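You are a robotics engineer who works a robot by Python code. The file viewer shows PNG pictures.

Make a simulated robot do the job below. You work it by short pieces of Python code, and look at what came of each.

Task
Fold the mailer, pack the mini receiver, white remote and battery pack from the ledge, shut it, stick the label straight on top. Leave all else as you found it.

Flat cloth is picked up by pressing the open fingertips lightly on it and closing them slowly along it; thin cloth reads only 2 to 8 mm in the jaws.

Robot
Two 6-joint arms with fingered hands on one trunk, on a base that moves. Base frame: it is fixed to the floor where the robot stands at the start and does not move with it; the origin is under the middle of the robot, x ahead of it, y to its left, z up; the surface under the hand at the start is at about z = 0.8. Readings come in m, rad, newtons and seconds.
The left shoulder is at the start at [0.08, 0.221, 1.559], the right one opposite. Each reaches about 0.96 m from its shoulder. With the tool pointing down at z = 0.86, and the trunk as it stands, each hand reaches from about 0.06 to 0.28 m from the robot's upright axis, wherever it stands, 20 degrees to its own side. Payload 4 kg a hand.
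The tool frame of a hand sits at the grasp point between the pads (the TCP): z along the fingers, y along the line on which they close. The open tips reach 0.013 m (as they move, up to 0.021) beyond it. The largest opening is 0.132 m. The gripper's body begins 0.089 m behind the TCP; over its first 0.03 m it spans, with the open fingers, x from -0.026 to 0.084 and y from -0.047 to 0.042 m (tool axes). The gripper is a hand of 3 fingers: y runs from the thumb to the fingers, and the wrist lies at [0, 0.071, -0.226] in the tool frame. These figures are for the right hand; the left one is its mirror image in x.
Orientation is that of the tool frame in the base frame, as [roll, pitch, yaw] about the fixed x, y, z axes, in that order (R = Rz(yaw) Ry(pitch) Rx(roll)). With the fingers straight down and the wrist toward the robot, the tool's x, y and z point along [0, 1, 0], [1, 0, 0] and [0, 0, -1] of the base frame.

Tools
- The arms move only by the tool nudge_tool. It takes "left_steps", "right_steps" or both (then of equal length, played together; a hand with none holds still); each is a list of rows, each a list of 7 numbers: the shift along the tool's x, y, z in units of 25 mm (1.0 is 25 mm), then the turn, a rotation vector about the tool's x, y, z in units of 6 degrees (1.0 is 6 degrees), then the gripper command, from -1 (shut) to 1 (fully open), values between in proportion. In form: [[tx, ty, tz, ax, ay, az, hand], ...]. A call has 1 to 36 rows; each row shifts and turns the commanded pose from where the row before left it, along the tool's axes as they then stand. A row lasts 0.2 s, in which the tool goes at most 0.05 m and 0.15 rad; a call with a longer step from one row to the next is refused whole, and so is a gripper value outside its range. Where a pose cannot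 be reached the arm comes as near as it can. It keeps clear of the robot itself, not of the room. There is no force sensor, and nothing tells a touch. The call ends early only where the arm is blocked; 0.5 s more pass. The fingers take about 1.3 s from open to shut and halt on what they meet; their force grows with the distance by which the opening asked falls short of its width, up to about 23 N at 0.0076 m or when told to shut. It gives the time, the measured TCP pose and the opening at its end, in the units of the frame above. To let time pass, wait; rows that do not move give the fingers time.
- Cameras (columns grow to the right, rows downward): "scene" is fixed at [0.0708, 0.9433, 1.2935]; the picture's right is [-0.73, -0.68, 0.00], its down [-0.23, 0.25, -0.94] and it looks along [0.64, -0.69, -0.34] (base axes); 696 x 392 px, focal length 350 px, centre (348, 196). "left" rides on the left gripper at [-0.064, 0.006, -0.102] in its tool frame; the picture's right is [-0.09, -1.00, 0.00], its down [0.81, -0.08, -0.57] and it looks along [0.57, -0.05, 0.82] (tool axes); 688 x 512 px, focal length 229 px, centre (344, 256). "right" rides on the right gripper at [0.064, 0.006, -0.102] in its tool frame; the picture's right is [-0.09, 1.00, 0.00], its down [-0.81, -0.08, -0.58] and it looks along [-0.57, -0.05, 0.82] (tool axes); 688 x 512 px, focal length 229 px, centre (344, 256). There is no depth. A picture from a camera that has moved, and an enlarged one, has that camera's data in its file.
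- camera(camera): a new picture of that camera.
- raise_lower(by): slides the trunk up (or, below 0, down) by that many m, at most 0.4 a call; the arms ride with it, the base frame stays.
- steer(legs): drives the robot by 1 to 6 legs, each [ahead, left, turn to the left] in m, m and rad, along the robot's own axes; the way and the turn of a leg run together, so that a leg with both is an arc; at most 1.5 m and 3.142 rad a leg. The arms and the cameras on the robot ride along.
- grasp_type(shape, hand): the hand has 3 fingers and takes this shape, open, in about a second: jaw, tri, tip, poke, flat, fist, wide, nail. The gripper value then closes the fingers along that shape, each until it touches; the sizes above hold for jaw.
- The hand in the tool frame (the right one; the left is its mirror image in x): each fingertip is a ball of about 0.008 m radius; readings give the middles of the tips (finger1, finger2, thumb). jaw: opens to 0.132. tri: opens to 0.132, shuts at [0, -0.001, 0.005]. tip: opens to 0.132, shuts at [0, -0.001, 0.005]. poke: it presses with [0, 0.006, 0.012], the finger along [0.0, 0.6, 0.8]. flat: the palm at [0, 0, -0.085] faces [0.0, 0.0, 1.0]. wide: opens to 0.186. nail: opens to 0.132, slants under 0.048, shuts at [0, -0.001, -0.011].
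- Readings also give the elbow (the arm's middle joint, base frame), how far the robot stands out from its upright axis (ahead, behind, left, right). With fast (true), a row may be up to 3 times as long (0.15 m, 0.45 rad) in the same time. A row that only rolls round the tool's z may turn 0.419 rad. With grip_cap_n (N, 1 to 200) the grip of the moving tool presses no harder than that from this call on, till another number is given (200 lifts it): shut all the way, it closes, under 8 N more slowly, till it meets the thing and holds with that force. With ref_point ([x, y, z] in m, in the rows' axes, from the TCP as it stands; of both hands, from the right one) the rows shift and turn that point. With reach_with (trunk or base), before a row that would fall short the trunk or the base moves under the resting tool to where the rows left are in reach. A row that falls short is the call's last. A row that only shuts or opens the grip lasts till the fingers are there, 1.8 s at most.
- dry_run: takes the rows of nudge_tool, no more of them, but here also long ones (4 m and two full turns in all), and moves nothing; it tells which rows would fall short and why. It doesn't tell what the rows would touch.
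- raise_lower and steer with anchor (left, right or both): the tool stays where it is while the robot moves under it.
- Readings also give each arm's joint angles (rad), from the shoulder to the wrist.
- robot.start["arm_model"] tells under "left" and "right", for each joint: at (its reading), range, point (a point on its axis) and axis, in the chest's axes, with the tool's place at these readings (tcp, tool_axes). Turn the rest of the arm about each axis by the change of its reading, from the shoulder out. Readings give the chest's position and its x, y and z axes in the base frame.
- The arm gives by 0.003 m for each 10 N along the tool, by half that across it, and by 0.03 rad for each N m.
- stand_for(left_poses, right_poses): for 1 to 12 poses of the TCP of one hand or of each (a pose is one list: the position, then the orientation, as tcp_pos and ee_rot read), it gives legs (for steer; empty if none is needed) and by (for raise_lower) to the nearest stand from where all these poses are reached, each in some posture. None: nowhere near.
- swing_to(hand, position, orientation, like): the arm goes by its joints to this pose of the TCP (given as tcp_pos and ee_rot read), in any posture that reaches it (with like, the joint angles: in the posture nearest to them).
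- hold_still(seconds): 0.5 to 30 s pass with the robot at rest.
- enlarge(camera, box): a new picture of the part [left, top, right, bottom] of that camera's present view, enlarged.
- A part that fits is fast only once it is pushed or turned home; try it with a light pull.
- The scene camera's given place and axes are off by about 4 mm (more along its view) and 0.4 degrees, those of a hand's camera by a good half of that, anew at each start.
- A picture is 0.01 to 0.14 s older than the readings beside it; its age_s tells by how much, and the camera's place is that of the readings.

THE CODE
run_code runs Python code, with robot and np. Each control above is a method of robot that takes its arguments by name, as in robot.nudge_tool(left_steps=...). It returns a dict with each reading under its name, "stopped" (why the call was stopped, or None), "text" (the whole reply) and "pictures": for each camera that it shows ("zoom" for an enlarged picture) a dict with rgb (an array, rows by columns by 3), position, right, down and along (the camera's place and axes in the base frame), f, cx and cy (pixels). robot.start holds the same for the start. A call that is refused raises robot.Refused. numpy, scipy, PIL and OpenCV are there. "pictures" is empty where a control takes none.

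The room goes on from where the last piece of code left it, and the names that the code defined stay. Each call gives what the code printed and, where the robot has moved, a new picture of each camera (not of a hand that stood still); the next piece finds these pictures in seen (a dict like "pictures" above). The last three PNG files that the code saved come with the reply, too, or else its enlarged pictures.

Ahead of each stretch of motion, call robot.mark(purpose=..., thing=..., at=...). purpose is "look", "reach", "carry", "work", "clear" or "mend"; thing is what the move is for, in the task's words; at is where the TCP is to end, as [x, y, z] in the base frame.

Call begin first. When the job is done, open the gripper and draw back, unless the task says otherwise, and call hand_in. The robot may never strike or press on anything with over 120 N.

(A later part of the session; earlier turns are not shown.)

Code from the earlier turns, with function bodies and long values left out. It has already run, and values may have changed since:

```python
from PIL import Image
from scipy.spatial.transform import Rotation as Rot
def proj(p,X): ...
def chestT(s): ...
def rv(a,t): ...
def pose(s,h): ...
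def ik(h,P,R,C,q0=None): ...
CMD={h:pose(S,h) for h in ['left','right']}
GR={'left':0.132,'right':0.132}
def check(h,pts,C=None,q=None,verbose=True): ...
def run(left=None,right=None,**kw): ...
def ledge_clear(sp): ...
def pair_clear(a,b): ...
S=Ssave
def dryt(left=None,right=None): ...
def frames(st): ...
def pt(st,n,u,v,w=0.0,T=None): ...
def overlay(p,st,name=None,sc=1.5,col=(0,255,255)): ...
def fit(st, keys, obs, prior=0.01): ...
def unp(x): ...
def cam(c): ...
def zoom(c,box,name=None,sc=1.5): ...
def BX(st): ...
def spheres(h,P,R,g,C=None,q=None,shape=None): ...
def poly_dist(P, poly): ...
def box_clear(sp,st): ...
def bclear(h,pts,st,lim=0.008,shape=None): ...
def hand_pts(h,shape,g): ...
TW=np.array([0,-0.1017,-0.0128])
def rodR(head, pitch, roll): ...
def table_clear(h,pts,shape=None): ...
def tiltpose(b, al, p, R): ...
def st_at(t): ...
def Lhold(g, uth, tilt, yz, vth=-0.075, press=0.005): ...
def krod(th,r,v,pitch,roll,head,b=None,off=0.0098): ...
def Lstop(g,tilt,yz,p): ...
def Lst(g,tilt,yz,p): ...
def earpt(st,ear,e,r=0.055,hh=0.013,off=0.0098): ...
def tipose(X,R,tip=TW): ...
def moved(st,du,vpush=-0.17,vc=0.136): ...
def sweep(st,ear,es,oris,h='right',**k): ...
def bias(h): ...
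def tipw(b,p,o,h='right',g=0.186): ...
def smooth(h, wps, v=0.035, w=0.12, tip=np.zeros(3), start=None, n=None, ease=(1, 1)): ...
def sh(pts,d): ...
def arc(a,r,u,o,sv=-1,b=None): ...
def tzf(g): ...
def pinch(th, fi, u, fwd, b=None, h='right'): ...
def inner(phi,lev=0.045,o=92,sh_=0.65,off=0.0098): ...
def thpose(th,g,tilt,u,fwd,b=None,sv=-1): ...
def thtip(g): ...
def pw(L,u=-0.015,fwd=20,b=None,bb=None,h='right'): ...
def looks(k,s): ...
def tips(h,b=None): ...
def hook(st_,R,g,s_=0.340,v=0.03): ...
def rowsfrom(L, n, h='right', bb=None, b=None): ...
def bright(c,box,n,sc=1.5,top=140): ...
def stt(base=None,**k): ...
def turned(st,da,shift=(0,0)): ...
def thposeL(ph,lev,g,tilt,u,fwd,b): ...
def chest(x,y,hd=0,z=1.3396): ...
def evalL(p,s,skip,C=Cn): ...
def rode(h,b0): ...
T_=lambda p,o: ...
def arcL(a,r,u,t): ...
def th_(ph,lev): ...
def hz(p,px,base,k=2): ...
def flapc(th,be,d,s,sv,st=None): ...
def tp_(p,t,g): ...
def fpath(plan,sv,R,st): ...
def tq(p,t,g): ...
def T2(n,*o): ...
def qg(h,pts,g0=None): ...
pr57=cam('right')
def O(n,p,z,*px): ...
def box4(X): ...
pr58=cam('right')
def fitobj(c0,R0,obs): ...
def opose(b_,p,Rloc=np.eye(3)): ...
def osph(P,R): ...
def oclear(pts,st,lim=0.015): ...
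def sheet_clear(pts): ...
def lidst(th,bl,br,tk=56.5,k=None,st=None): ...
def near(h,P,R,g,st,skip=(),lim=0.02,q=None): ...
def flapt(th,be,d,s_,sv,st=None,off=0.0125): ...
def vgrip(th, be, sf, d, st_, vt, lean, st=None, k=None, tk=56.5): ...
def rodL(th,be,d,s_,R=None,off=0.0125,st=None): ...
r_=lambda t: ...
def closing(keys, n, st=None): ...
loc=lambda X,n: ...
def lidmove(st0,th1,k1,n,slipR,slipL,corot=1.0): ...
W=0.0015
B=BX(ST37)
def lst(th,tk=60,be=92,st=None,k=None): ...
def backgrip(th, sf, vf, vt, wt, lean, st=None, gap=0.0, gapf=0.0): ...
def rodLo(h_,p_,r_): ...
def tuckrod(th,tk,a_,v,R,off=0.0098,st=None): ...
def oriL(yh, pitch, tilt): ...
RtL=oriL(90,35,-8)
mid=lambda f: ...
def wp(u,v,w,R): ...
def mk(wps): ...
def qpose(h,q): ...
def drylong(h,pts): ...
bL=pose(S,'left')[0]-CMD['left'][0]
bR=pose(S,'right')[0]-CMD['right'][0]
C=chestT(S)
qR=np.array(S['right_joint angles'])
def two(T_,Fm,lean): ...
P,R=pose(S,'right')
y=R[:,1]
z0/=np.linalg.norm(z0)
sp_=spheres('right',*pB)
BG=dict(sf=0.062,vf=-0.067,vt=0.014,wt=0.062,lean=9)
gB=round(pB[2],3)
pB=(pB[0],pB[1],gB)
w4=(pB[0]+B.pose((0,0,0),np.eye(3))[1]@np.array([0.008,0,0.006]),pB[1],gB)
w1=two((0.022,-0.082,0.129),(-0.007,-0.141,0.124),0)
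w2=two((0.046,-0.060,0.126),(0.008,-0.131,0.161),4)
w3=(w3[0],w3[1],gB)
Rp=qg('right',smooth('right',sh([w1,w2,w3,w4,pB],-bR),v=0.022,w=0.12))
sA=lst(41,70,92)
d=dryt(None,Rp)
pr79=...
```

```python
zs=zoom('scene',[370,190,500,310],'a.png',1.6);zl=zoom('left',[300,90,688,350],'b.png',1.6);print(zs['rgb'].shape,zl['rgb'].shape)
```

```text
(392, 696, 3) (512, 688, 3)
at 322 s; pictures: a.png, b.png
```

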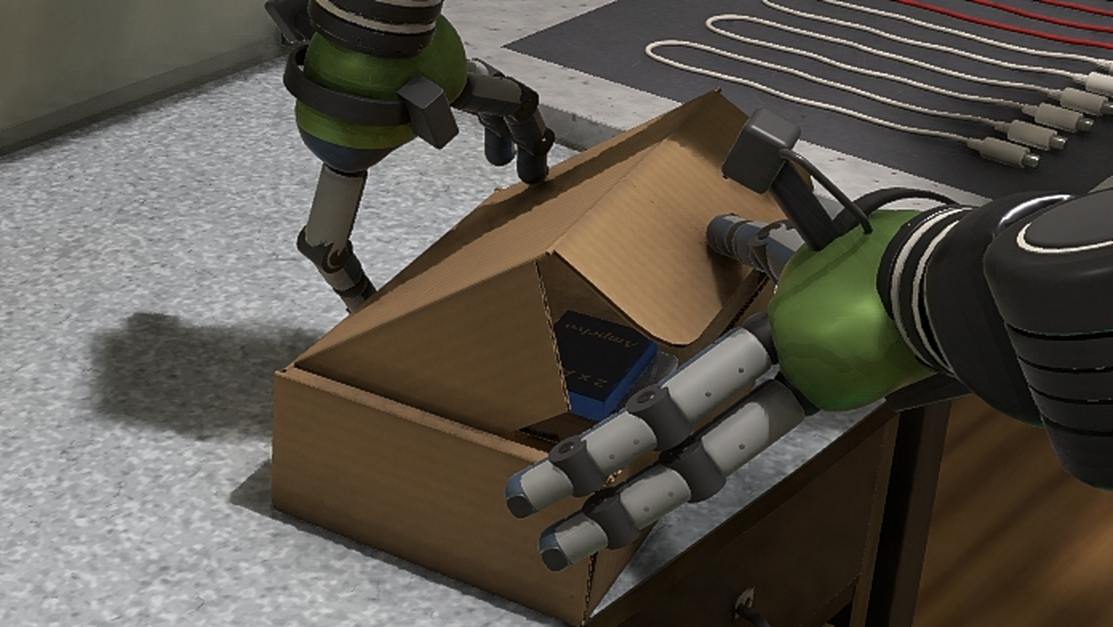

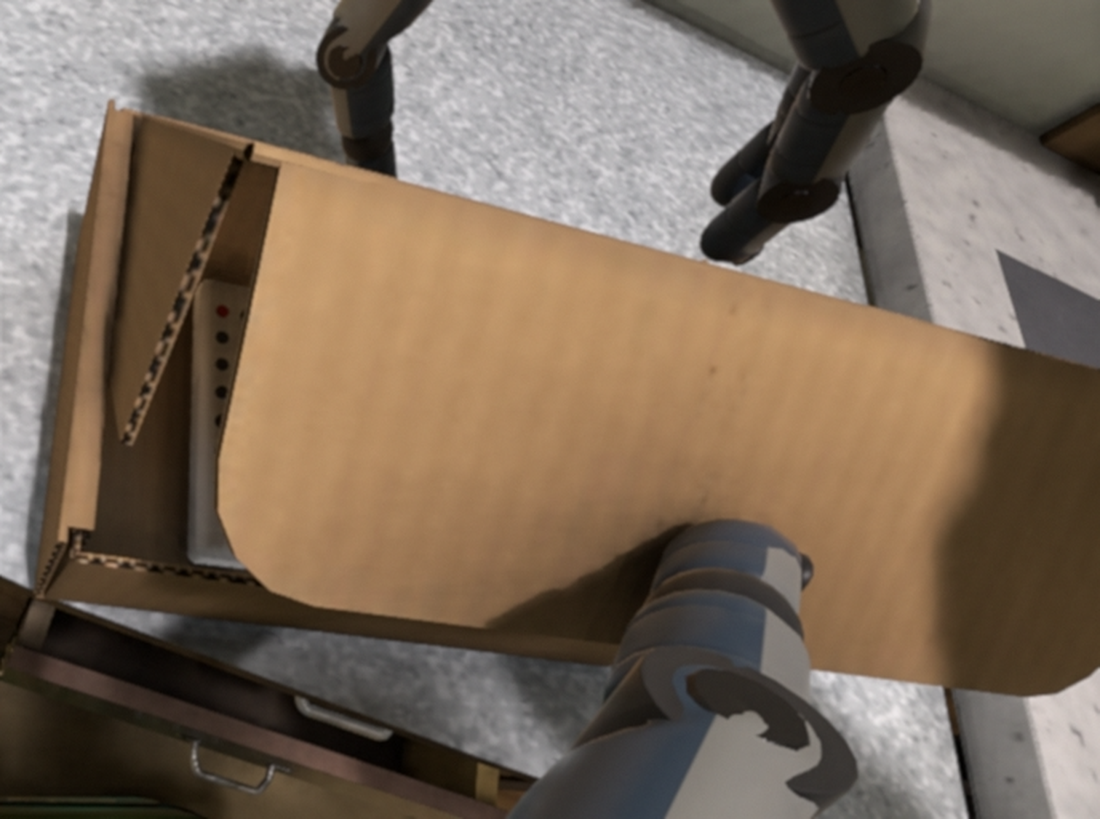

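```python
k=1.6
obs=[(zl,k,'tuck',(0.298,0.109,-W),(278,166)),(zl,k,'tuck',((0.298,0.109,-W),(0.298,-0.109,-W)),(1000,345)),(zl,k,'tuck',((0.365,0.09,-W),(0.365,-0.09,-W)),(400,617)),(zl,k,'tuck',((0.365,0.09,-W),(0.365,-0.09,-W)),(950,686)),
(zl,k,'tuck',((0.298,0.109,-W),(0.348,0.109,-W)),(219,455)),(zl,k,'dL',(0.27,0.1765,0),(127,441)),(zl,k,'F',((-0.1495,0.1195,0),(-0.1495,0.02,0)),(200,571)),(zl,k,'F',(-0.1495,0.1195,0),(76,554)),(zl,k,'oL',(0.077,0.196,-W),(110,100)),
(zs,k,'tuck',(0.298,0.109,-W),(552,251)),(zs,k,'tuck',(0.298,-0.109,-W),(718,90)),(zs,k,'tuck',((0.365,0.09,-W),(0.365,-0.09,-W)),(720,312)),(zs,k,'oL',(0.077,0.196,-W),(275,372)),(zs,k,'oL',(0.077,0.123,-W),(273,505)),(zs,k,'oL',(-0.077,0.123,-W),(582,625)),(zs,k,'lid',(0.1495,0.112,-W),(296,360)),
(pr79,2,'oR',(0.077,-0.196,-W),(859,255)),(pr79,2,'oL',(0.077,0.196,-W),(135,851)),(pr79,2,'lid',(0.298,-0.112,-W),(1163,627)),(pr79,2,'K',((0.1495,0.11,-W),(0.1495,-0.11,-W)),(640,446))]
ST38=fit(lst(38,68,90),['x','y','ang','F','K','lid','tuck','dL'],obs);print('theta',180-ST38['K']-ST38['lid'])
T=frames(ST38);B=BX(ST38)
for h,n_,idx in (('left','tuck',[2]),('right','lid',[0,1]),('right','K',[2])):
    P,R=pose(S,h)
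    for i in idx: X=P+R@np.array(S[h+'_fingertips'][i]);print(h,n_,((X-T[n_][:3,3])@T[n_][:3,:3]).round(4))
print('front top',B.inv(pt(ST38,'F',-0.1495,0.05,0)),'hinge',B.inv(pt(ST38,'lid',0.1495,0,0)))
for th,tk in [(36,104),(36,108),(30,104),(27,104),(24,104),(20,102),(20,98)]: print(th,tk,'tip',B.inv(pt(lst(th,tk,st=ST38),'tuck',0.365,0,-W)).round(4))
```

```text
{'x': 0.465, 'y': 0.2086, 'ang': 7.4, 'F': 86.5, 'K': 92.7, 'lid': 49.0, 'tuck': 69.2, 'dL': 87.9} res mm [1.  1.1 0.1 0.5 0.6 2.2 0.1 0.7 1.3 1.5 0.9 1.1 0.8 0.5 1.  0.7 1.2 1.7 1.4 0.9]
theta 38.294931598710086
left tuck [ 0.3467  0.017  -0.0078]
right lid [ 0.1917 -0.0716 -0.0274]
right lid [ 0.2087 -0.0649 -0.0121]
right K [ 0.1383  0.0188 -0.0142]
front top [-0.081   0.05    0.0714] hinge [0.0731 0.     0.0714]
36 104 tip [-0.0735 -0.      0.0971]
36 108 tip [-0.0692 -0.      0.0955]
30 104 tip [-0.0754 -0.      0.0817]
27 104 tip [-0.0757 -0.      0.0739]
24 104 tip [-0.0757 -0.      0.0661]
20 102 tip [-0.0772 -0.      0.0561]
20 98 tip [-0.0818 -0.      0.057 ]
at 322 s; pictures: none, as the robot has not moved
```

```python
bL=pose(S,'left')[0]-CMD['left'][0];bR=pose(S,'right')[0]-CMD['right'][0];Rb=B.pose((0,0,0),np.eye(3))[1];ub,vb=Rb[:,0],Rb[:,1]
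BG=dict(sf=0.0605,vf=-0.066,vt=0.018,wt=0.062,lean=9);SK=stt(ST38,K=92.0)
def rg(th,gap=0.001,gapf=0.0023,st=None):
    p=backgrip(th,**BG,st=st or SK,gap=gap,gapf=gapf)[1];g=GR['right'];X=p[0]+p[1]@thtip(p[2]);return (X-p[1]@thtip(g)-bR,p[1],g)
p=rg(38.3,0.0044,st=ST38);print((p[0]-CMD['right'][0])*1000,np.degrees(Rot.from_matrix(p[1]@CMD['right'][1].T).as_rotvec()))
n=8;sp=np.r_[0.6,np.ones(n-2),0.6];ts=np.cumsum(sp)/sp.sum();Ls=[];Rs_=[];sts=[]
for t in ts:
    th=38.3-3.8*t;tk=69+40*t;a_=0.0487-0.0107*t**0.8
    p=tuckrod(th,tk,a_,0.018,RtL,off=0.008+0.0012*t,st=SK);Ls.append((p[0]-bL,p[1],p[2]));Rs_.append(rg(th,gap=0.001+0.003*max(0,1-t*4)));sts.append(lst(th,tk,88,st=SK))
for i in range(n): print(B.inv(Ls[i][0]+bL+RtL@TW).round(4),near('left',Ls[i][0]+bL,RtL,0.186,sts[i],lim=0.01),near('right',Rs_[i][0]+bR,Rs_[i][1],gB,sts[i],lim=0.003))
d=dryt(Ls,Rs_);print(d)
if 'every row' in d:
    robot.mark(purpose='work',thing='tuck flap of the mailer lid (fold it in)',at=[float(x) for x in Ls[-1][0]])
    run(Ls,Rs_)
    st=sts[-1];pr80=cam('right');zs=zoom('scene',[370,190,500,310],'a.png',1.6);overlay(zs,st,'c.png',1.6);pl80=cam('left');overlay(pl80,st,'l80.png',2);tips('left');tips('right')
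```

```text
[-0.2446 -0.0165  0.3456] [ 0.4237 -0.1424 -0.4908]
[-0.0867  0.018   0.1429] {'tuck': (-2, 25)} {'lid': (2, 16)}
[-0.0839  0.018   0.1386] {'tuck': (-2, 25)} {'K': (2, 25), 'lid': (2, 16)}
[-0.0811  0.018   0.1346] {'tuck': (-2, 25)} {'K': (1, 25), 'lid': (2, 16)}
[-0.0783  0.018   0.131 ] {'tuck': (-2, 25)} {'K': (1, 25), 'lid': (2, 16)}
[-0.0753  0.018   0.1278] {'tuck': (-2, 25)} {'K': (1, 25), 'lid': (2, 16)}
[-0.0723  0.018   0.125 ] {'tuck': (-1, 25)} {'K': (1, 25), 'lid': (2, 16)}
[-0.0693  0.018   0.1227] {'tuck': (-1, 25)} {'K': (1, 25), 'lid': (2, 16)}
[-0.0675  0.018   0.1214] {'tuck': (-1, 25)} {'K': (1, 25), 'lid': (2, 16)}
every row is in reach
left P [0.3893 0.3189 0.8774] err mm [-2.2  0.5 -0.3] rot deg [-0.8  0.1 -0.2] w 0.1848
right P [0.5311 0.1934 0.8702] err mm [-1.   2.3  2.5] rot deg [-0.3 -0.   0.3] w 0.0944
left 0.1848 [[-0.0643, 0.2221, 0.1016], [-0.0796, 0.2199, 0.0821], [-0.0714, 0.0174, 0.1244]]
right 0.0944 [[0.0531, -0.0729, 0.118], [0.0304, -0.0655, 0.1155], [0.0846, 0.0185, 0.0616]]
at 324 s; pictures: scene, left, a.png, c.png, l80.png
```

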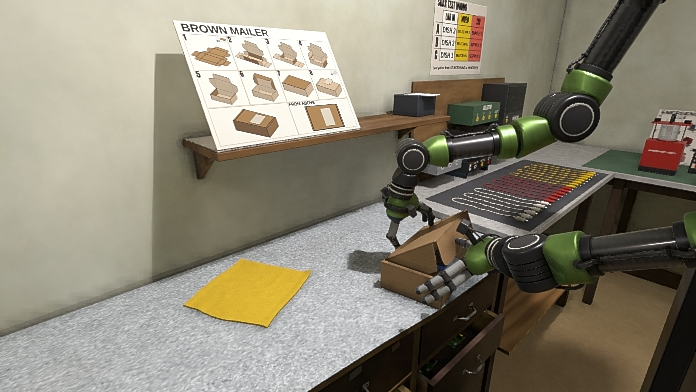

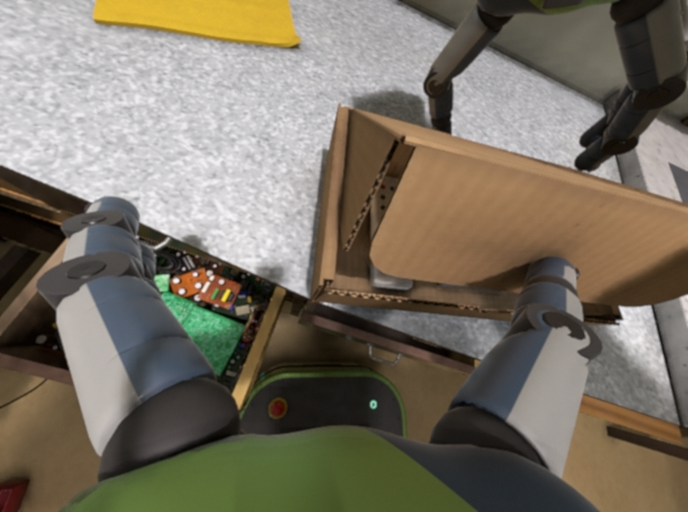

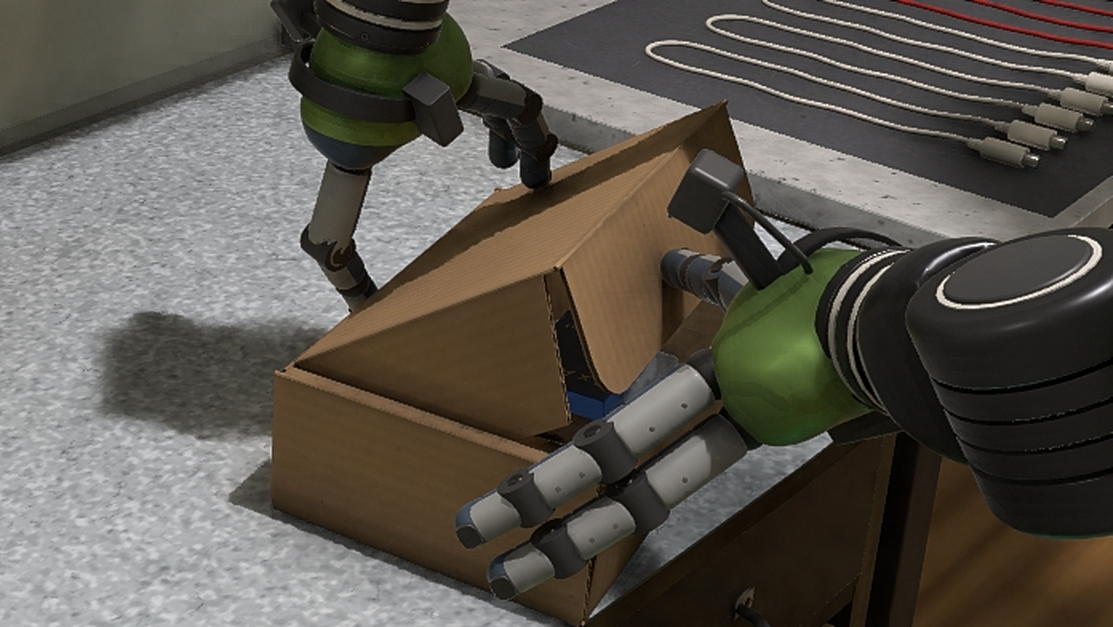

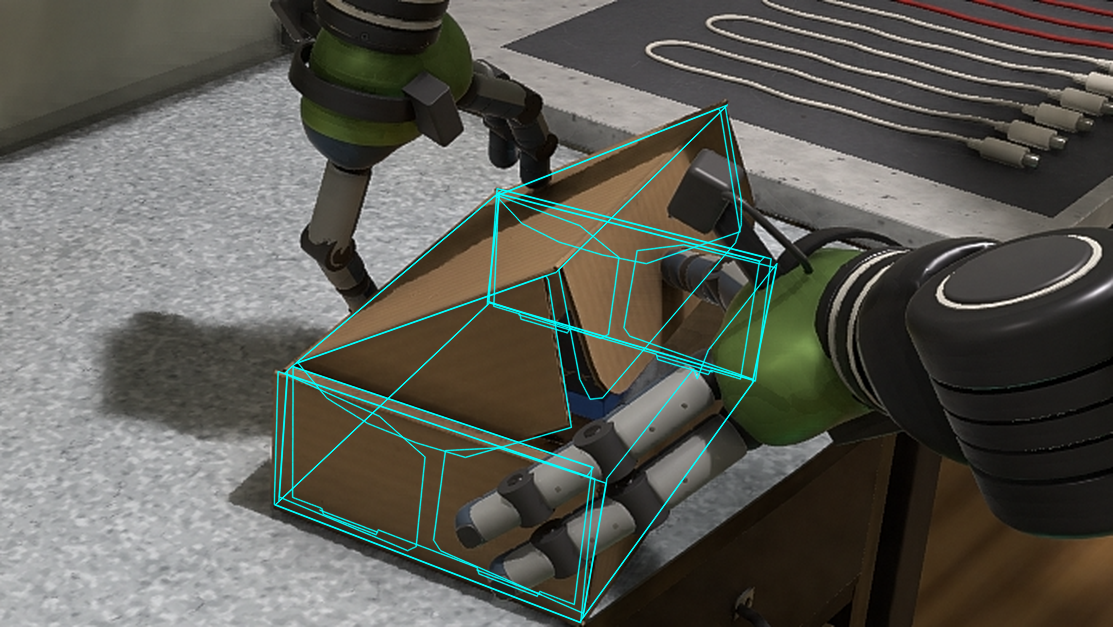

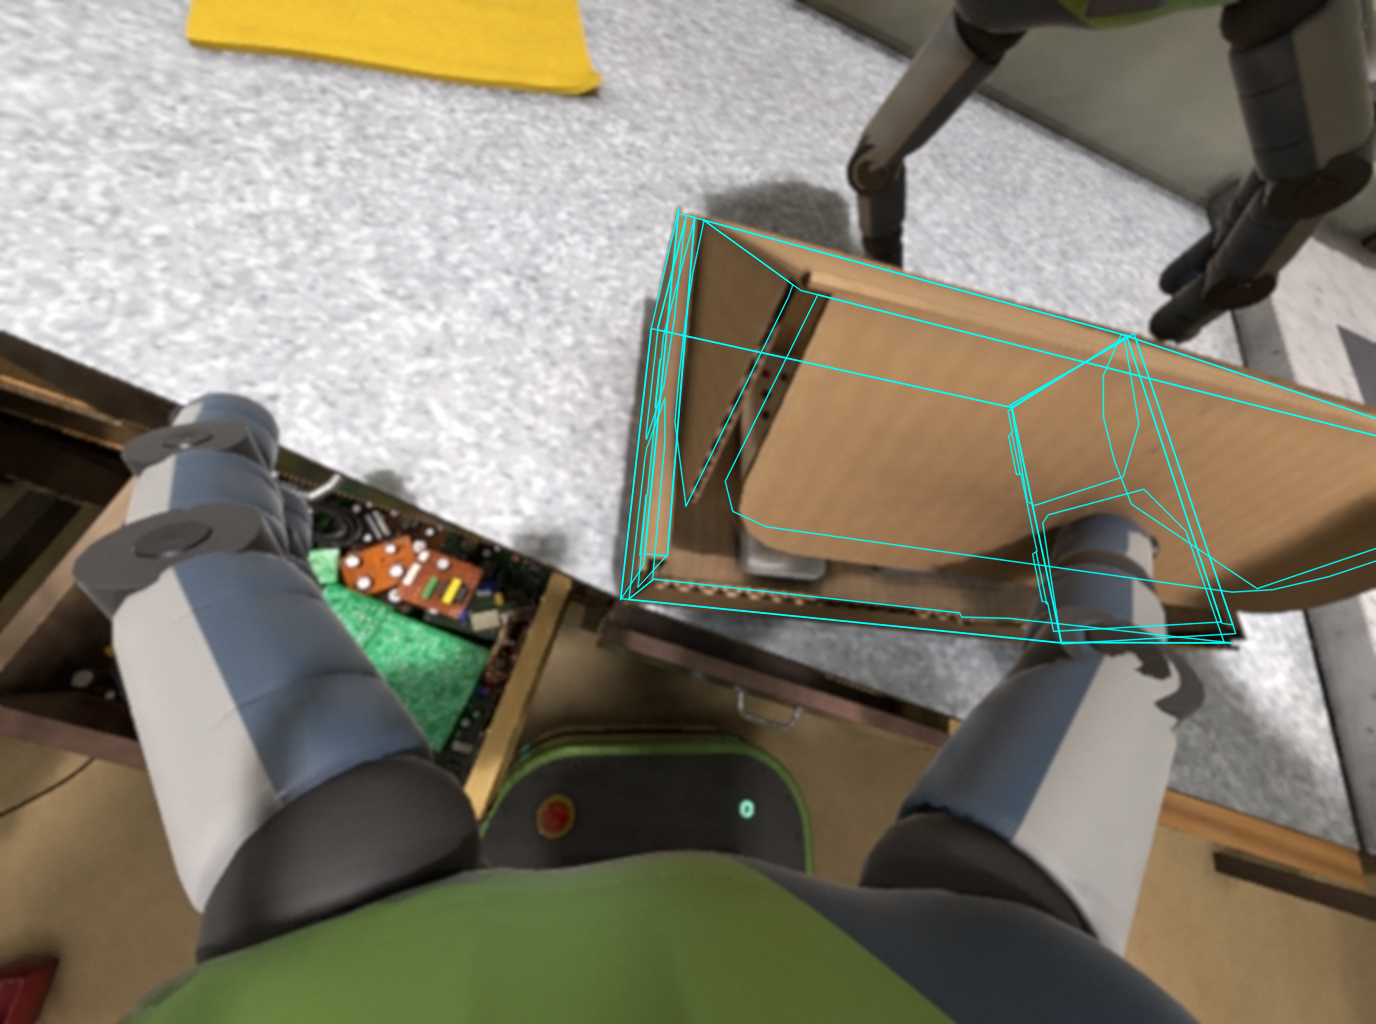

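```python
k=1.6
obs=[(pl80,2,'tuck',(0.298,0.109,-W),(832,290)),(pl80,2,'tuck',((0.365,0.09,-W),(0.365,-0.09,-W)),(900,566)),(pl80,2,'tuck',((0.365,0.09,-W),(0.365,-0.09,-W)),(1240,610)),(pl80,2,'tuck',((0.298,0.109,-W),(0.348,0.109,-W)),(760,440)),
(pl80,2,'F',((-0.1495,0.1195,0),(-0.1495,0.02,0)),(760,597)),(pl80,2,'F',((-0.1495,0.1195,0),(-0.1495,0.02,0)),(930,615)),(pl80,2,'oL',(0.077,0.196,-W),(678,208)),
(zs,k,'tuck',(0.298,0.109,-W),(562,266)),(zs,k,'tuck',(0.298,-0.109,-W),(726,101)),(zs,k,'tuck',((0.365,0.09,-W),(0.365,-0.09,-W)),(650,364)),(zs,k,'tuck',((0.298,0.109,-W),(0.348,0.109,-W)),(590,355)),(zs,k,'oL',(0.077,0.196,-W),(275,372)),(zs,k,'oL',(0.077,0.123,-W),(273,505)),(zs,k,'oL',(-0.077,0.123,-W),(582,625)),(zs,k,'lid',(0.1495,0.112,-W),(296,360))]
ST39=fit(sts[-1],['x','y','ang','F','K','lid','tuck'],obs);th39=180-ST39['K']-ST39['lid'];print('theta',th39)
T=frames(ST39);B=BX(ST39)
for h,n_,idx in (('left','tuck',[2]),('right','lid',[0,1]),('right','K',[2])):
    P,R=pose(S,h)
    for i in idx: X=P+R@np.array(S[h+'_fingertips'][i]);print(h,n_,((X-T[n_][:3,3])@T[n_][:3,:3]).round(4))
print('front top',B.inv(pt(ST39,'F',-0.1495,0.05,0)),'hinge',B.inv(pt(ST39,'lid',0.1495,0,0)))
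for th,tk in [(th39,ST39['tuck']),(27,ST39['tuck']),(27,106),(27,108),(20,104),(20,100)]: print(round(th,1),round(tk,1),'tip',B.inv(pt(lst(th,tk,st=ST39),'tuck',0.365,0,-W)).round(4))
```

```text
{'x': 0.4657, 'y': 0.2078, 'ang': 7.7, 'F': 84.7, 'K': 92.5, 'lid': 52.3, 'tuck': 102.6} res mm [0.2 0.4 0.  0.3 0.1 0.1 0.5 0.6 0.8 0.7 0.2 0.9 0.2 1.  0.4]
theta 35.23573897762502
left tuck [ 0.3374  0.0186 -0.0095]
right lid [ 0.1936 -0.0722 -0.0259]
right lid [ 0.2107 -0.0647 -0.0107]
right K [ 0.1392  0.019  -0.0103]
front top [-0.0833  0.05    0.0712] hinge [0.0734 0.     0.0714]
35.2 102.6 tip [-0.0751  0.      0.0959]
27 102.6 tip [-0.0771  0.      0.0743]
27 106 tip [-0.0732  0.      0.0734]
27 108 tip [-0.0709  0.      0.0729]
20 104 tip [-0.0747  0.      0.0557]
20 100 tip [-0.0793  0.      0.0565]
at 324 s; pictures: none, as the robot has not moved
```

```python
Rb=B.pose((0,0,0),np.eye(3))[1];ub,vb=Rb[:,0],Rb[:,1];SK=ST39
L0=tuckrod(th39,102.6,0.0394,0.018,RtL,st=SK)[0];R0_=rg(th39);CL,CR=CMD['left'],CMD['right']
keys=[(34.3,105.5,0.039),(32,107.5,0.0385),(29,108,0.0375),(26,108,0.0365),(23,107,0.0355),(21,105.5,0.0345),(20,104.5,0.034)]
Ls=[];Rs_=[];sts=[]
for th,tk,a_ in keys:
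    Ls.append((CL[0]+tuckrod(th,tk,a_,0.018,RtL,st=SK)[0]-L0,RtL,0.186));p=rg(th);Rs_.append((CR[0]+p[0]-R0_[0],p[1]@R0_[1].T@CR[1],p[2]));sts.append(lst(th,tk,88,st=SK))
bL=pose(S,'left')[0]-CMD['left'][0];bR=pose(S,'right')[0]-CMD['right'][0]
for i in range(len(keys)): print(B.inv(Ls[i][0]+bL+RtL@TW).round(4),near('left',Ls[i][0]+bL,RtL,0.186,sts[i],lim=0.012),near('right',Rs_[i][0]+bR,Rs_[i][1],gB,sts[i],lim=0.003))
table_clear('left',Ls)
d=dryt(Ls,Rs_);print(d)
if 'every row' in d:
    robot.mark(purpose='work',thing='mailer lid (lower it, tuck flap inside the front wall)',at=[float(x) for x in Ls[-1][0]])
    run(Ls,Rs_)
    st=sts[-1];pr81=cam('right');zs=zoom('scene',[370,190,500,310],'a.png',1.6);pl81=cam('left');overlay(pl81,st,'l81.png',2);zl=zoom('left',[300,90,688,350],'b.png',1.6);tips('left');tips('right')
```

```text
[-0.0689  0.0205  0.1187] {'tuck': (-3, 25)} {'K': (1, 25), 'lid': (1, 16)}
[-0.0695  0.0205  0.1126] {'tuck': (-3, 25)} {'K': (1, 25), 'lid': (1, 24)}
[-0.0711  0.0205  0.1058] {'tuck': (-3, 25)} {'K': (1, 25), 'lid': (1, 24)}
[-0.0727  0.0205  0.0991] {'tuck': (-3, 25)} {'K': (1, 25), 'lid': (1, 24)}
[-0.0746  0.0205  0.0925] {'tuck': (-3, 25)} {'K': (1, 25), 'lid': (1, 24)}
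[-0.0761  0.0205  0.0886] {'F': (9, 25), 'tuck': (-3, 25)} {'K': (1, 25), 'lid': (1, 24)}
[-0.077   0.0205  0.0866] {'F': (7, 25), 'tuck': (-3, 25)} {'K': (1, 25), 'lid': (1, 24)}
left table clear 69mm row4 sph7
every row is in reach
left P [0.3825 0.3171 0.8405] err mm [-2.  -0.4 -2.1] rot deg [-0.3  0.2 -0.2] w 0.1848
right P [0.5266 0.1916 0.8648] err mm [-0.3  2.3  3. ] rot deg [-0.2 -0.1  0.4] w 0.0954
left 0.1848 [[-0.071, 0.2223, 0.0656], [-0.0864, 0.2204, 0.0461], [-0.0803, 0.0159, 0.0883]]
right 0.0954 [[0.0419, -0.0746, 0.1062], [0.0201, -0.0649, 0.1033], [0.0848, 0.019, 0.0625]]
at 326 s; pictures: scene, right, left, a.png, l81.png, b.png
```

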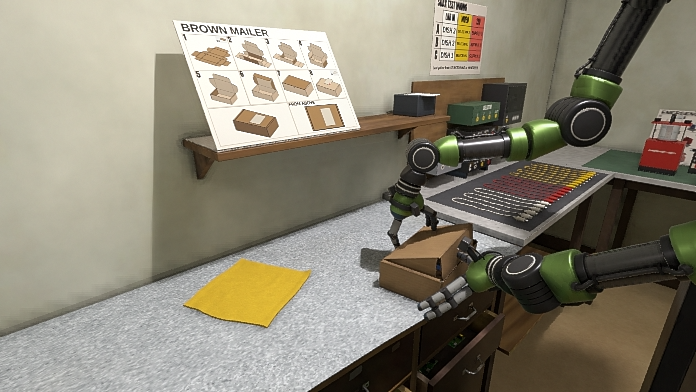

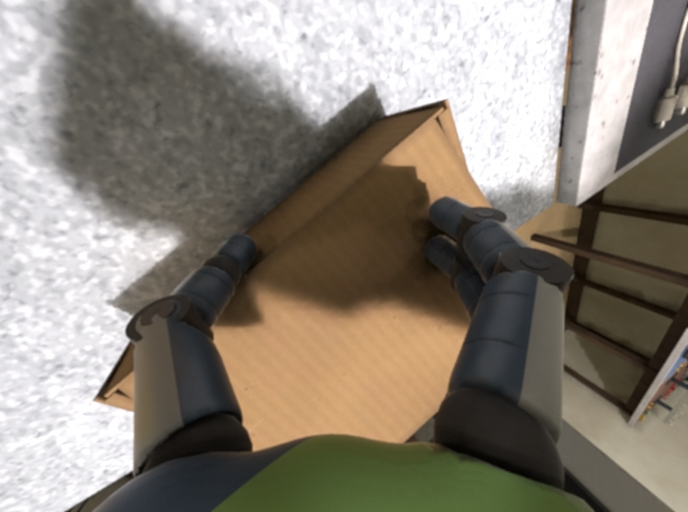

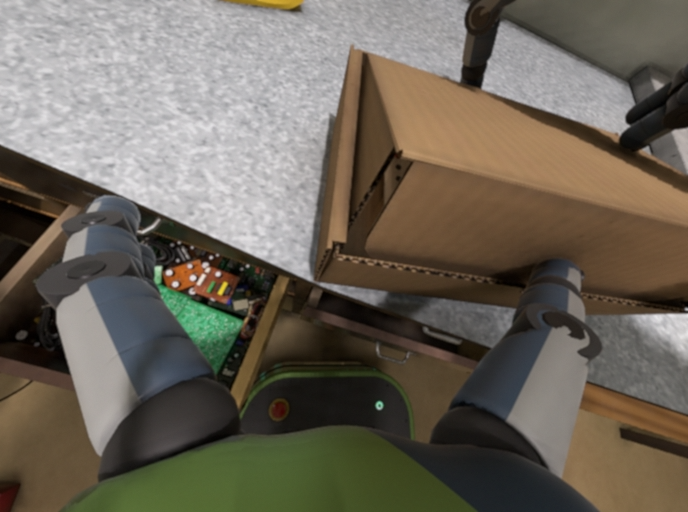

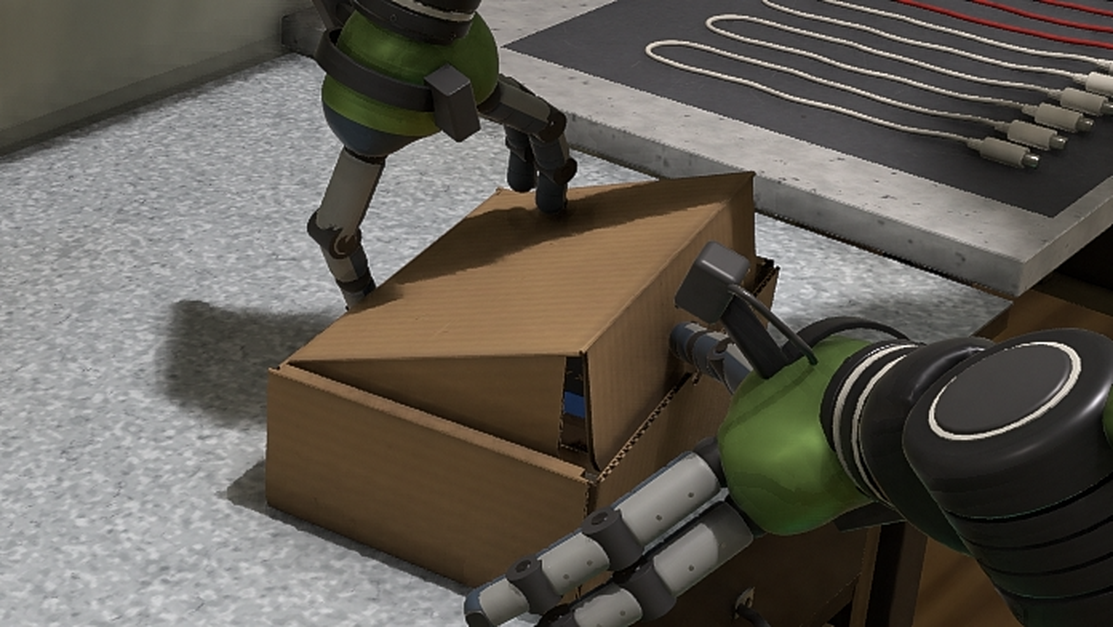

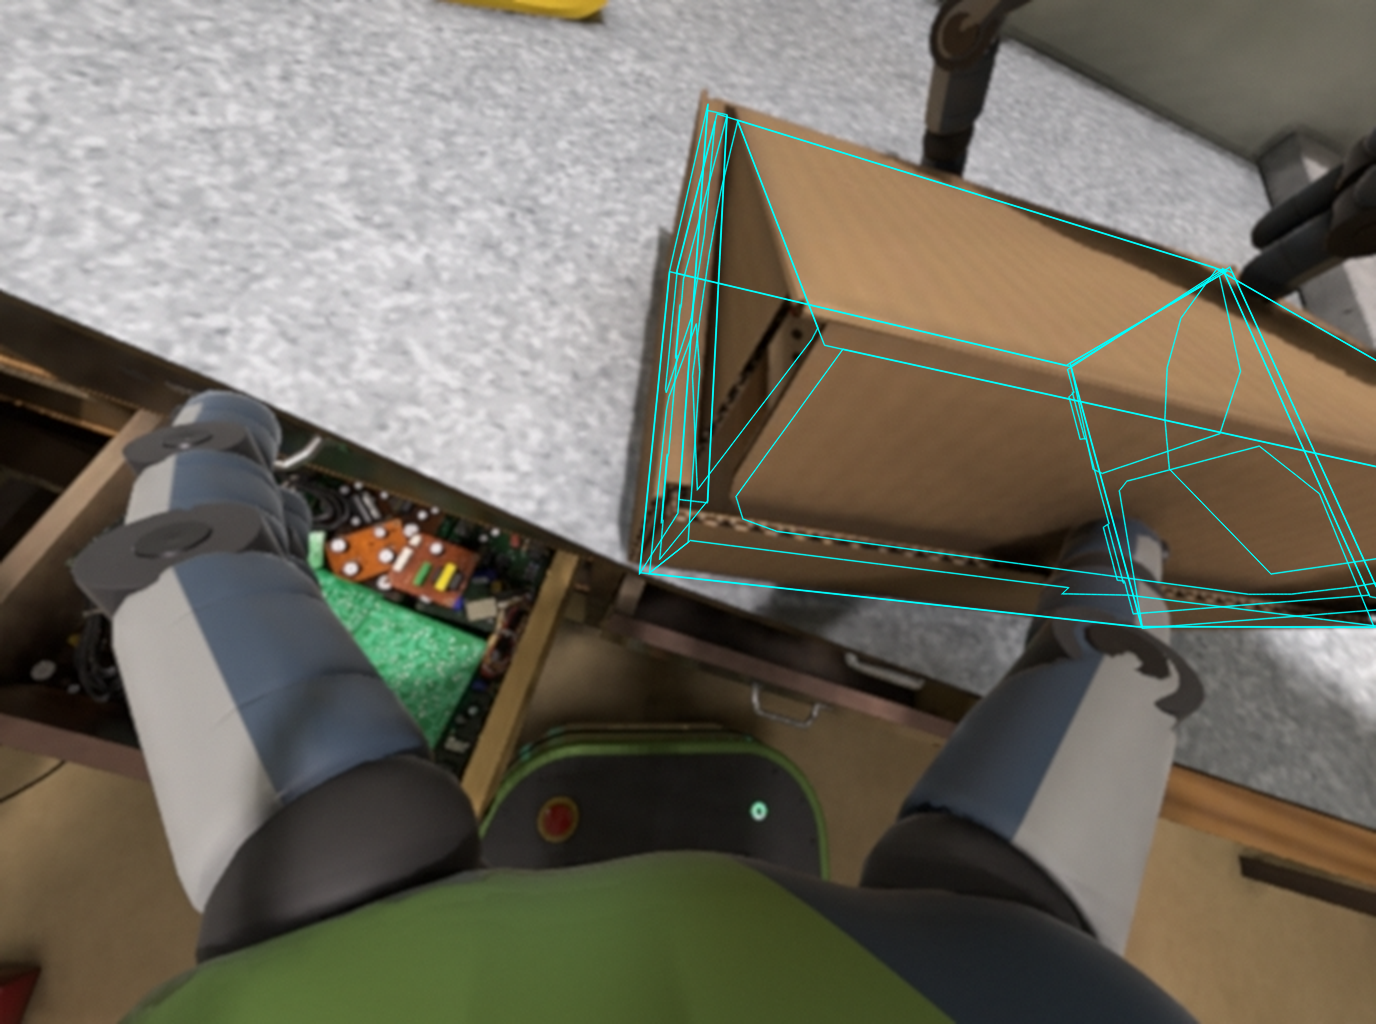

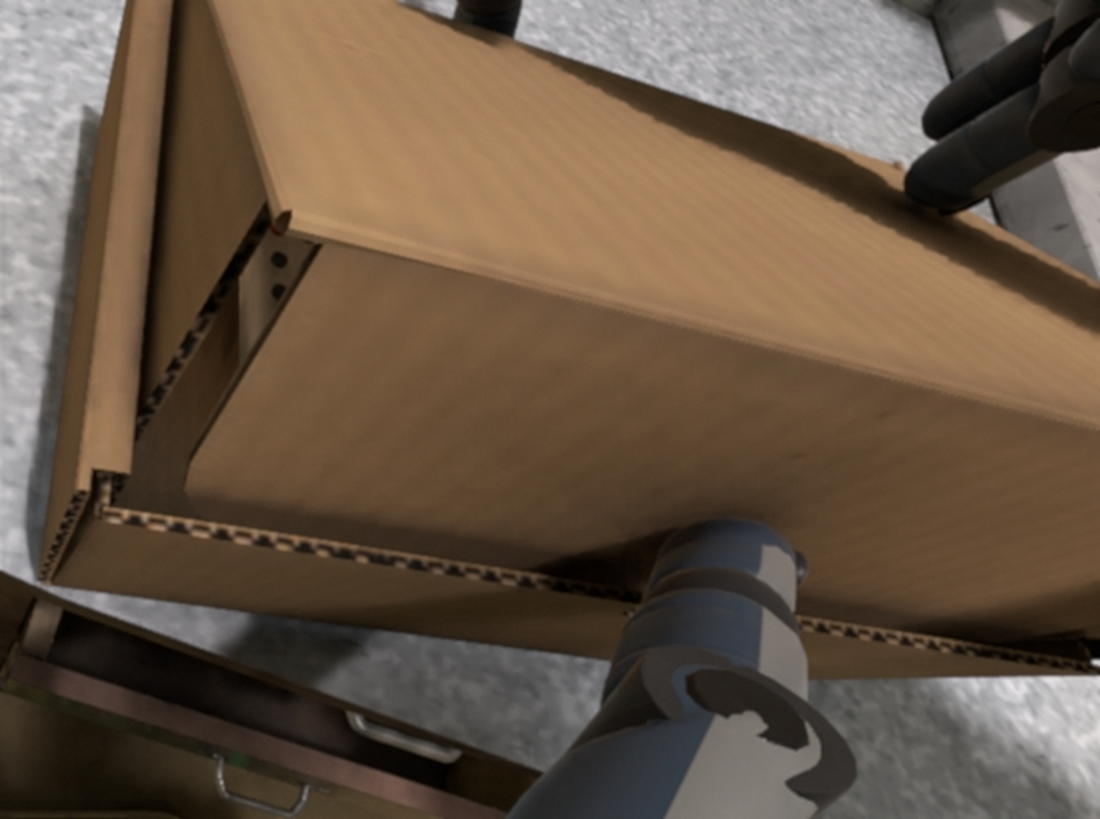

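```python
k=1.6
obs=[(zl,k,'tuck',(0.298,0.109,-W),(322,243)),(zl,k,'tuck',((0.298,0.109,-W),(0.298,-0.109,-W)),(1000,403)),(zl,k,'tuck',(0.348,0.109,-W),(190,464)),(zl,k,'F',(-0.1495,0.1195,0),(103,513)),(zl,k,'F',((-0.1495,-0.1195,0),(-0.1495,-0.02,0)),(900,637)),(zl,k,'oL',(-0.077,0.123,-W),(39,581)),(pl81,2,'oL',(0.077,0.196,-W),(704,90)),
(zs,k,'tuck',(0.298,0.109,-W),(587,354)),(zs,k,'tuck',(0.298,-0.109,-W),(753,174)),(zs,k,'tuck',((0.298,0.109,-W),(0.348,0.109,-W)),(593,440)),(zs,k,'oL',(0.077,0.196,-W),(269,370)),(zs,k,'oL',(0.077,0.123,-W),(267,503)),(zs,k,'lid',(0.1495,0.112,-W),(287,360)),(zs,k,'F',(-0.1495,0.1195,0),(596,483)),(zs,k,'F',(-0.1495,-0.1195,0),(778,266)),(pr81,1,'oR',(0.077,-0.196,-W),(448,99)),(pr81,1,'oL',(0.077,0.196,-W),(94,400))]
ST40=fit(sts[-1],['x','y','ang','F','K','lid','tuck'],obs);th40=180-ST40['K']-ST40['lid'];print('theta',th40)
T=frames(ST40);B=BX(ST40);Rb=B.pose((0,0,0),np.eye(3))[1];ub,vb=Rb[:,0],Rb[:,1]
for h,n_,idx in (('left','tuck',[2]),('right','lid',[0,1]),('right','K',[2])):
    P,R=pose(S,h)
    for i in idx: X=P+R@np.array(S[h+'_fingertips'][i]);print(h,n_,((X-T[n_][:3,3])@T[n_][:3,:3]).round(4))
print('front top',B.inv(pt(ST40,'F',-0.1495,0.05,0)),'hinge',B.inv(pt(ST40,'lid',0.1495,0,0)),'tip',B.inv(pt(ST40,'tuck',0.365,0,-W)))
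SK=ST40;R0_=rg(th40);CL,CR=CMD['left'],CMD['right'];bL=pose(S,'left')[0]-CL[0];bR=pose(S,'right')[0]-CR[0];R0_=rg(th40)
Ls=[];Rs_=[];sts=[]
for th,du,dw in [(19.5,-0.004,0.0),(16.5,-0.012,0.003),(13,-0.022,0.008),(9.5,-0.028,0.012),(6,-0.03,0.014),(3,-0.03,0.014),(0.5,-0.03,0.014),(-1,-0.03,0.014)]:
    Ls.append((CL[0]+ub*du+np.array([0,0,dw]),RtL,0.186));p=rg(th);Rs_.append((CR[0]+p[0]-R0_[0],p[1]@R0_[1].T@CR[1],p[2]));sts.append(lst(max(th,0),90+th*0.5,88,st=SK))
for i in range(len(Ls)): print(B.inv(Ls[i][0]+bL+RtL@TW).round(4),near('left',Ls[i][0]+bL,RtL,0.186,sts[i],lim=0.012),near('right',Rs_[i][0]+bR,Rs_[i][1],gB,sts[i],lim=0.004))
check('right',Rs_);d=dryt(Ls,Rs_);print(d)
```

```text
{'x': 0.4674, 'y': 0.2101, 'ang': 6.5, 'F': 85.6, 'K': 93.0, 'lid': 66.4, 'tuck': 103.8} res mm [0.  0.9 2.9 1.3 0.4 0.1 1.2 2.4 0.3 2.1 0.4 1.1 1.1 1.9 0.9 1.2 1.4]
theta 20.639672157723936
left tuck [ 0.3351  0.0122 -0.012 ]
right lid [ 0.1911 -0.0759 -0.0215]
right lid [ 0.2106 -0.0666 -0.011 ]
right K [ 0.1401  0.0185 -0.0092]
front top [-0.0821  0.05    0.0713] hinge [0.0727 0.     0.0714] tip [-0.0757  0.      0.0574]
[-0.0833  0.016   0.0849] {'F': (4, 25), 'tuck': (-1, 25)} {'K': (0, 25), 'lid': (1, 24)}
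[-0.0913  0.016   0.0879] {'F': (9, 25), 'tuck': (7, 25)} {'K': (0, 25), 'lid': (1, 24)}
[-0.1013  0.016   0.0929] {} {'K': (0, 25), 'lid': (0, 24)}
[-0.1073  0.016   0.0969] {} {'K': (0, 25), 'lid': (0, 24)}
[-0.1093  0.016   0.0989] {} {'K': (0, 25), 'lid': (0, 24)}
[-0.1093  0.016   0.0989] {} {'K': (0, 25), 'lid': (0, 24)}
[-0.1093  0.016   0.0989] {} {'K': (0, 25), 'lid': (0, 24)}
[-0.1093  0.016   0.0989] {} {'K': (0, 25), 'lid': (-1, 24)}
right rows 8 min margin 0.45 at 3 max dq 0.03 q end [-0.44  0.1   0.    1.34  0.14 -0.93  2.54]
every row is in reach
at 326 s; pictures: scene
```

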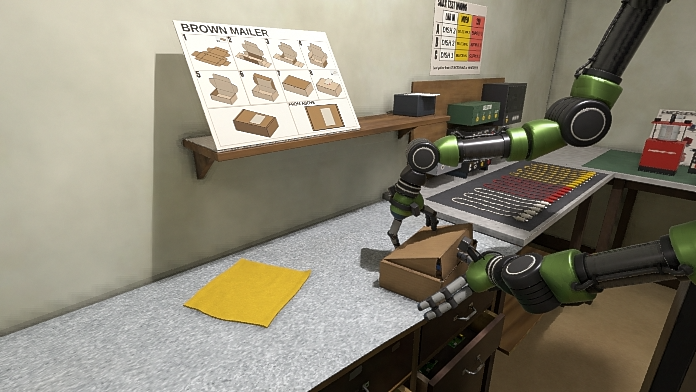

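```python
Rs_=[(p[0]+ub*0.001,p[1],p[2]) for p in Rs_]
robot.mark(purpose='work',thing='mailer lid (press it shut)',at=[float(x) for x in Rs_[-1][0]])
run(Ls,Rs_)
st=sts[-1];pr82=cam('right');zs=zoom('scene',[370,200,490,310],'a.png',1.6);pl82=cam('left');zl=zoom('left',[300,90,688,350],'b.png',1.6);tips('left');tips('right')
```

```text
left P [0.3532 0.3135 0.8583] err mm [-1.5 -0.6  1.7] rot deg [-0.2  0.1  0.2] w 0.1839
right P [0.5215 0.1906 0.8532] err mm [-1.5  3.4  1.7] rot deg [-0.2 -0.3  0.3] w 0.0951
left 0.1839 [[-0.1077, 0.2185, 0.0835], [-0.1229, 0.2162, 0.064], [-0.1102, 0.0158, 0.1044]]
right 0.0951 [[0.0313, -0.0773, 0.0841], [0.0116, -0.0655, 0.0809], [0.0818, 0.0188, 0.0609]]
at 329 s; pictures: scene, right, left, a.png, b.png
```

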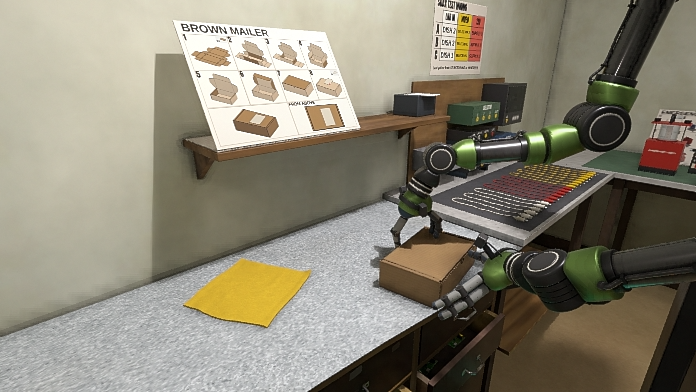

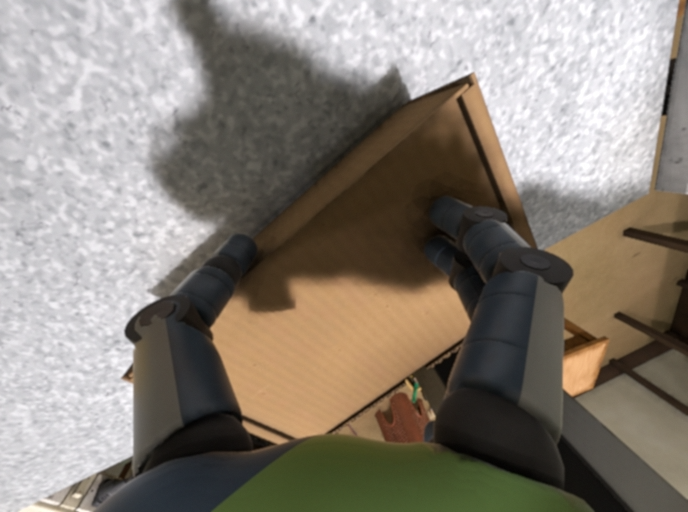

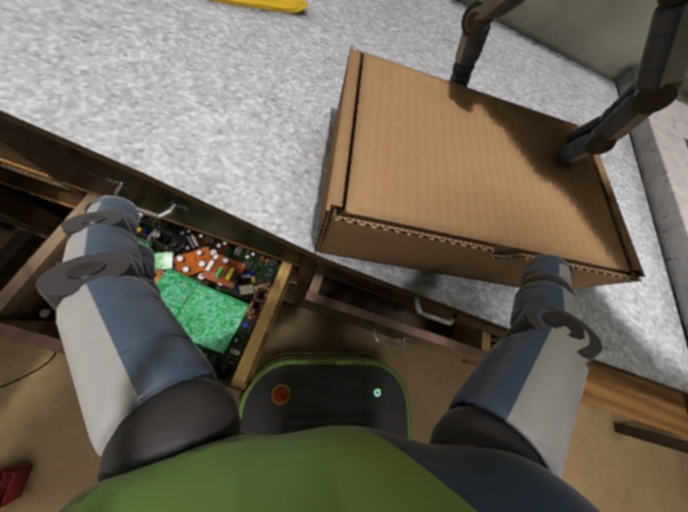

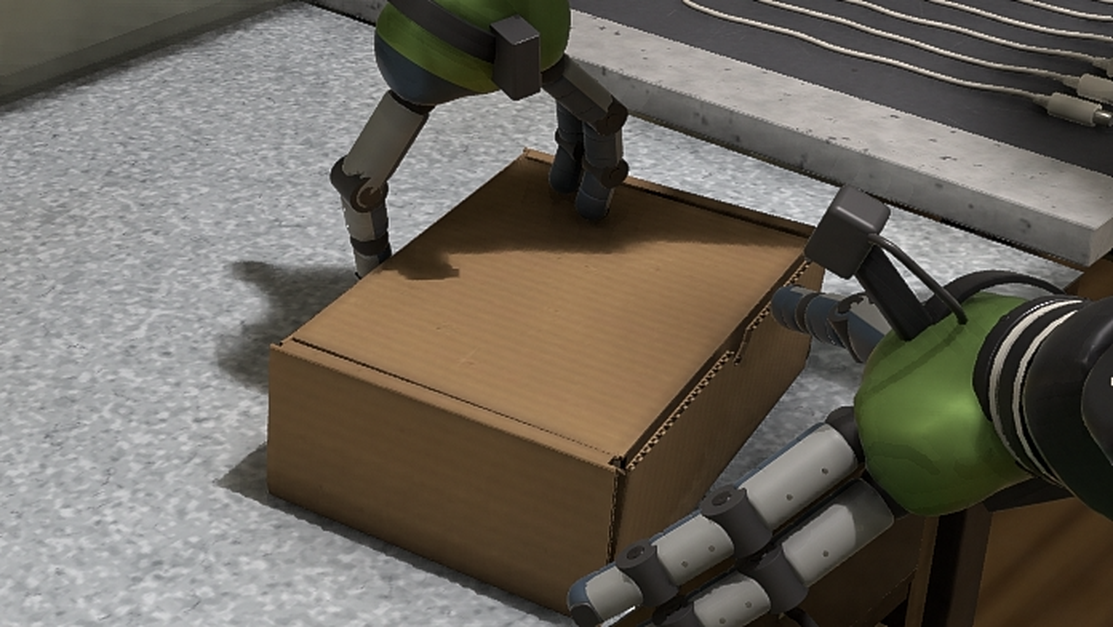

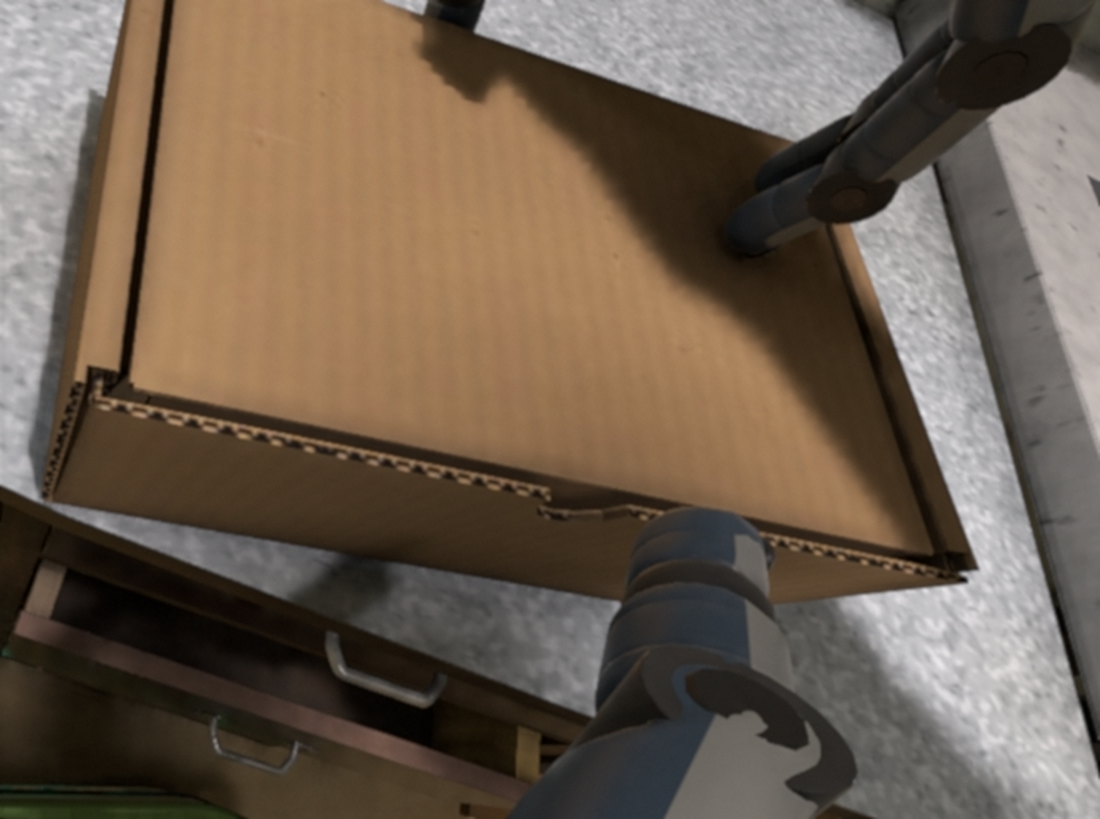

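```python
zlab=zoom('scene',[385,78,450,122],'a.png',2)
def crop(p,X,r,name,sc=6):
    uv=proj(p,np.array([X]))[0];im=Image.fromarray(np.asarray(p['rgb']).astype('uint8'));box=[int(uv[0]-r),int(uv[1]-r*0.75),int(uv[0]+r),int(uv[1]+r*0.75)];im.crop(box).resize((int((box[2]-box[0])*sc),int((box[3]-box[1])*sc)),Image.LANCZOS).save(name);print(name,box,p['position'].round(3));return box
crop(pr57,[0.77,-0.22,1.19],110,'b.png',5);crop(pr58,[0.77,-0.22,1.19],110,'c.png',5)
```

```text
b.png [536, 135, 756, 300] [ 0.839 -0.096  1.296]
c.png [560, 101, 780, 266] [ 0.823 -0.095  1.291]
at 329 s; pictures: a.png, b.png, c.png
```

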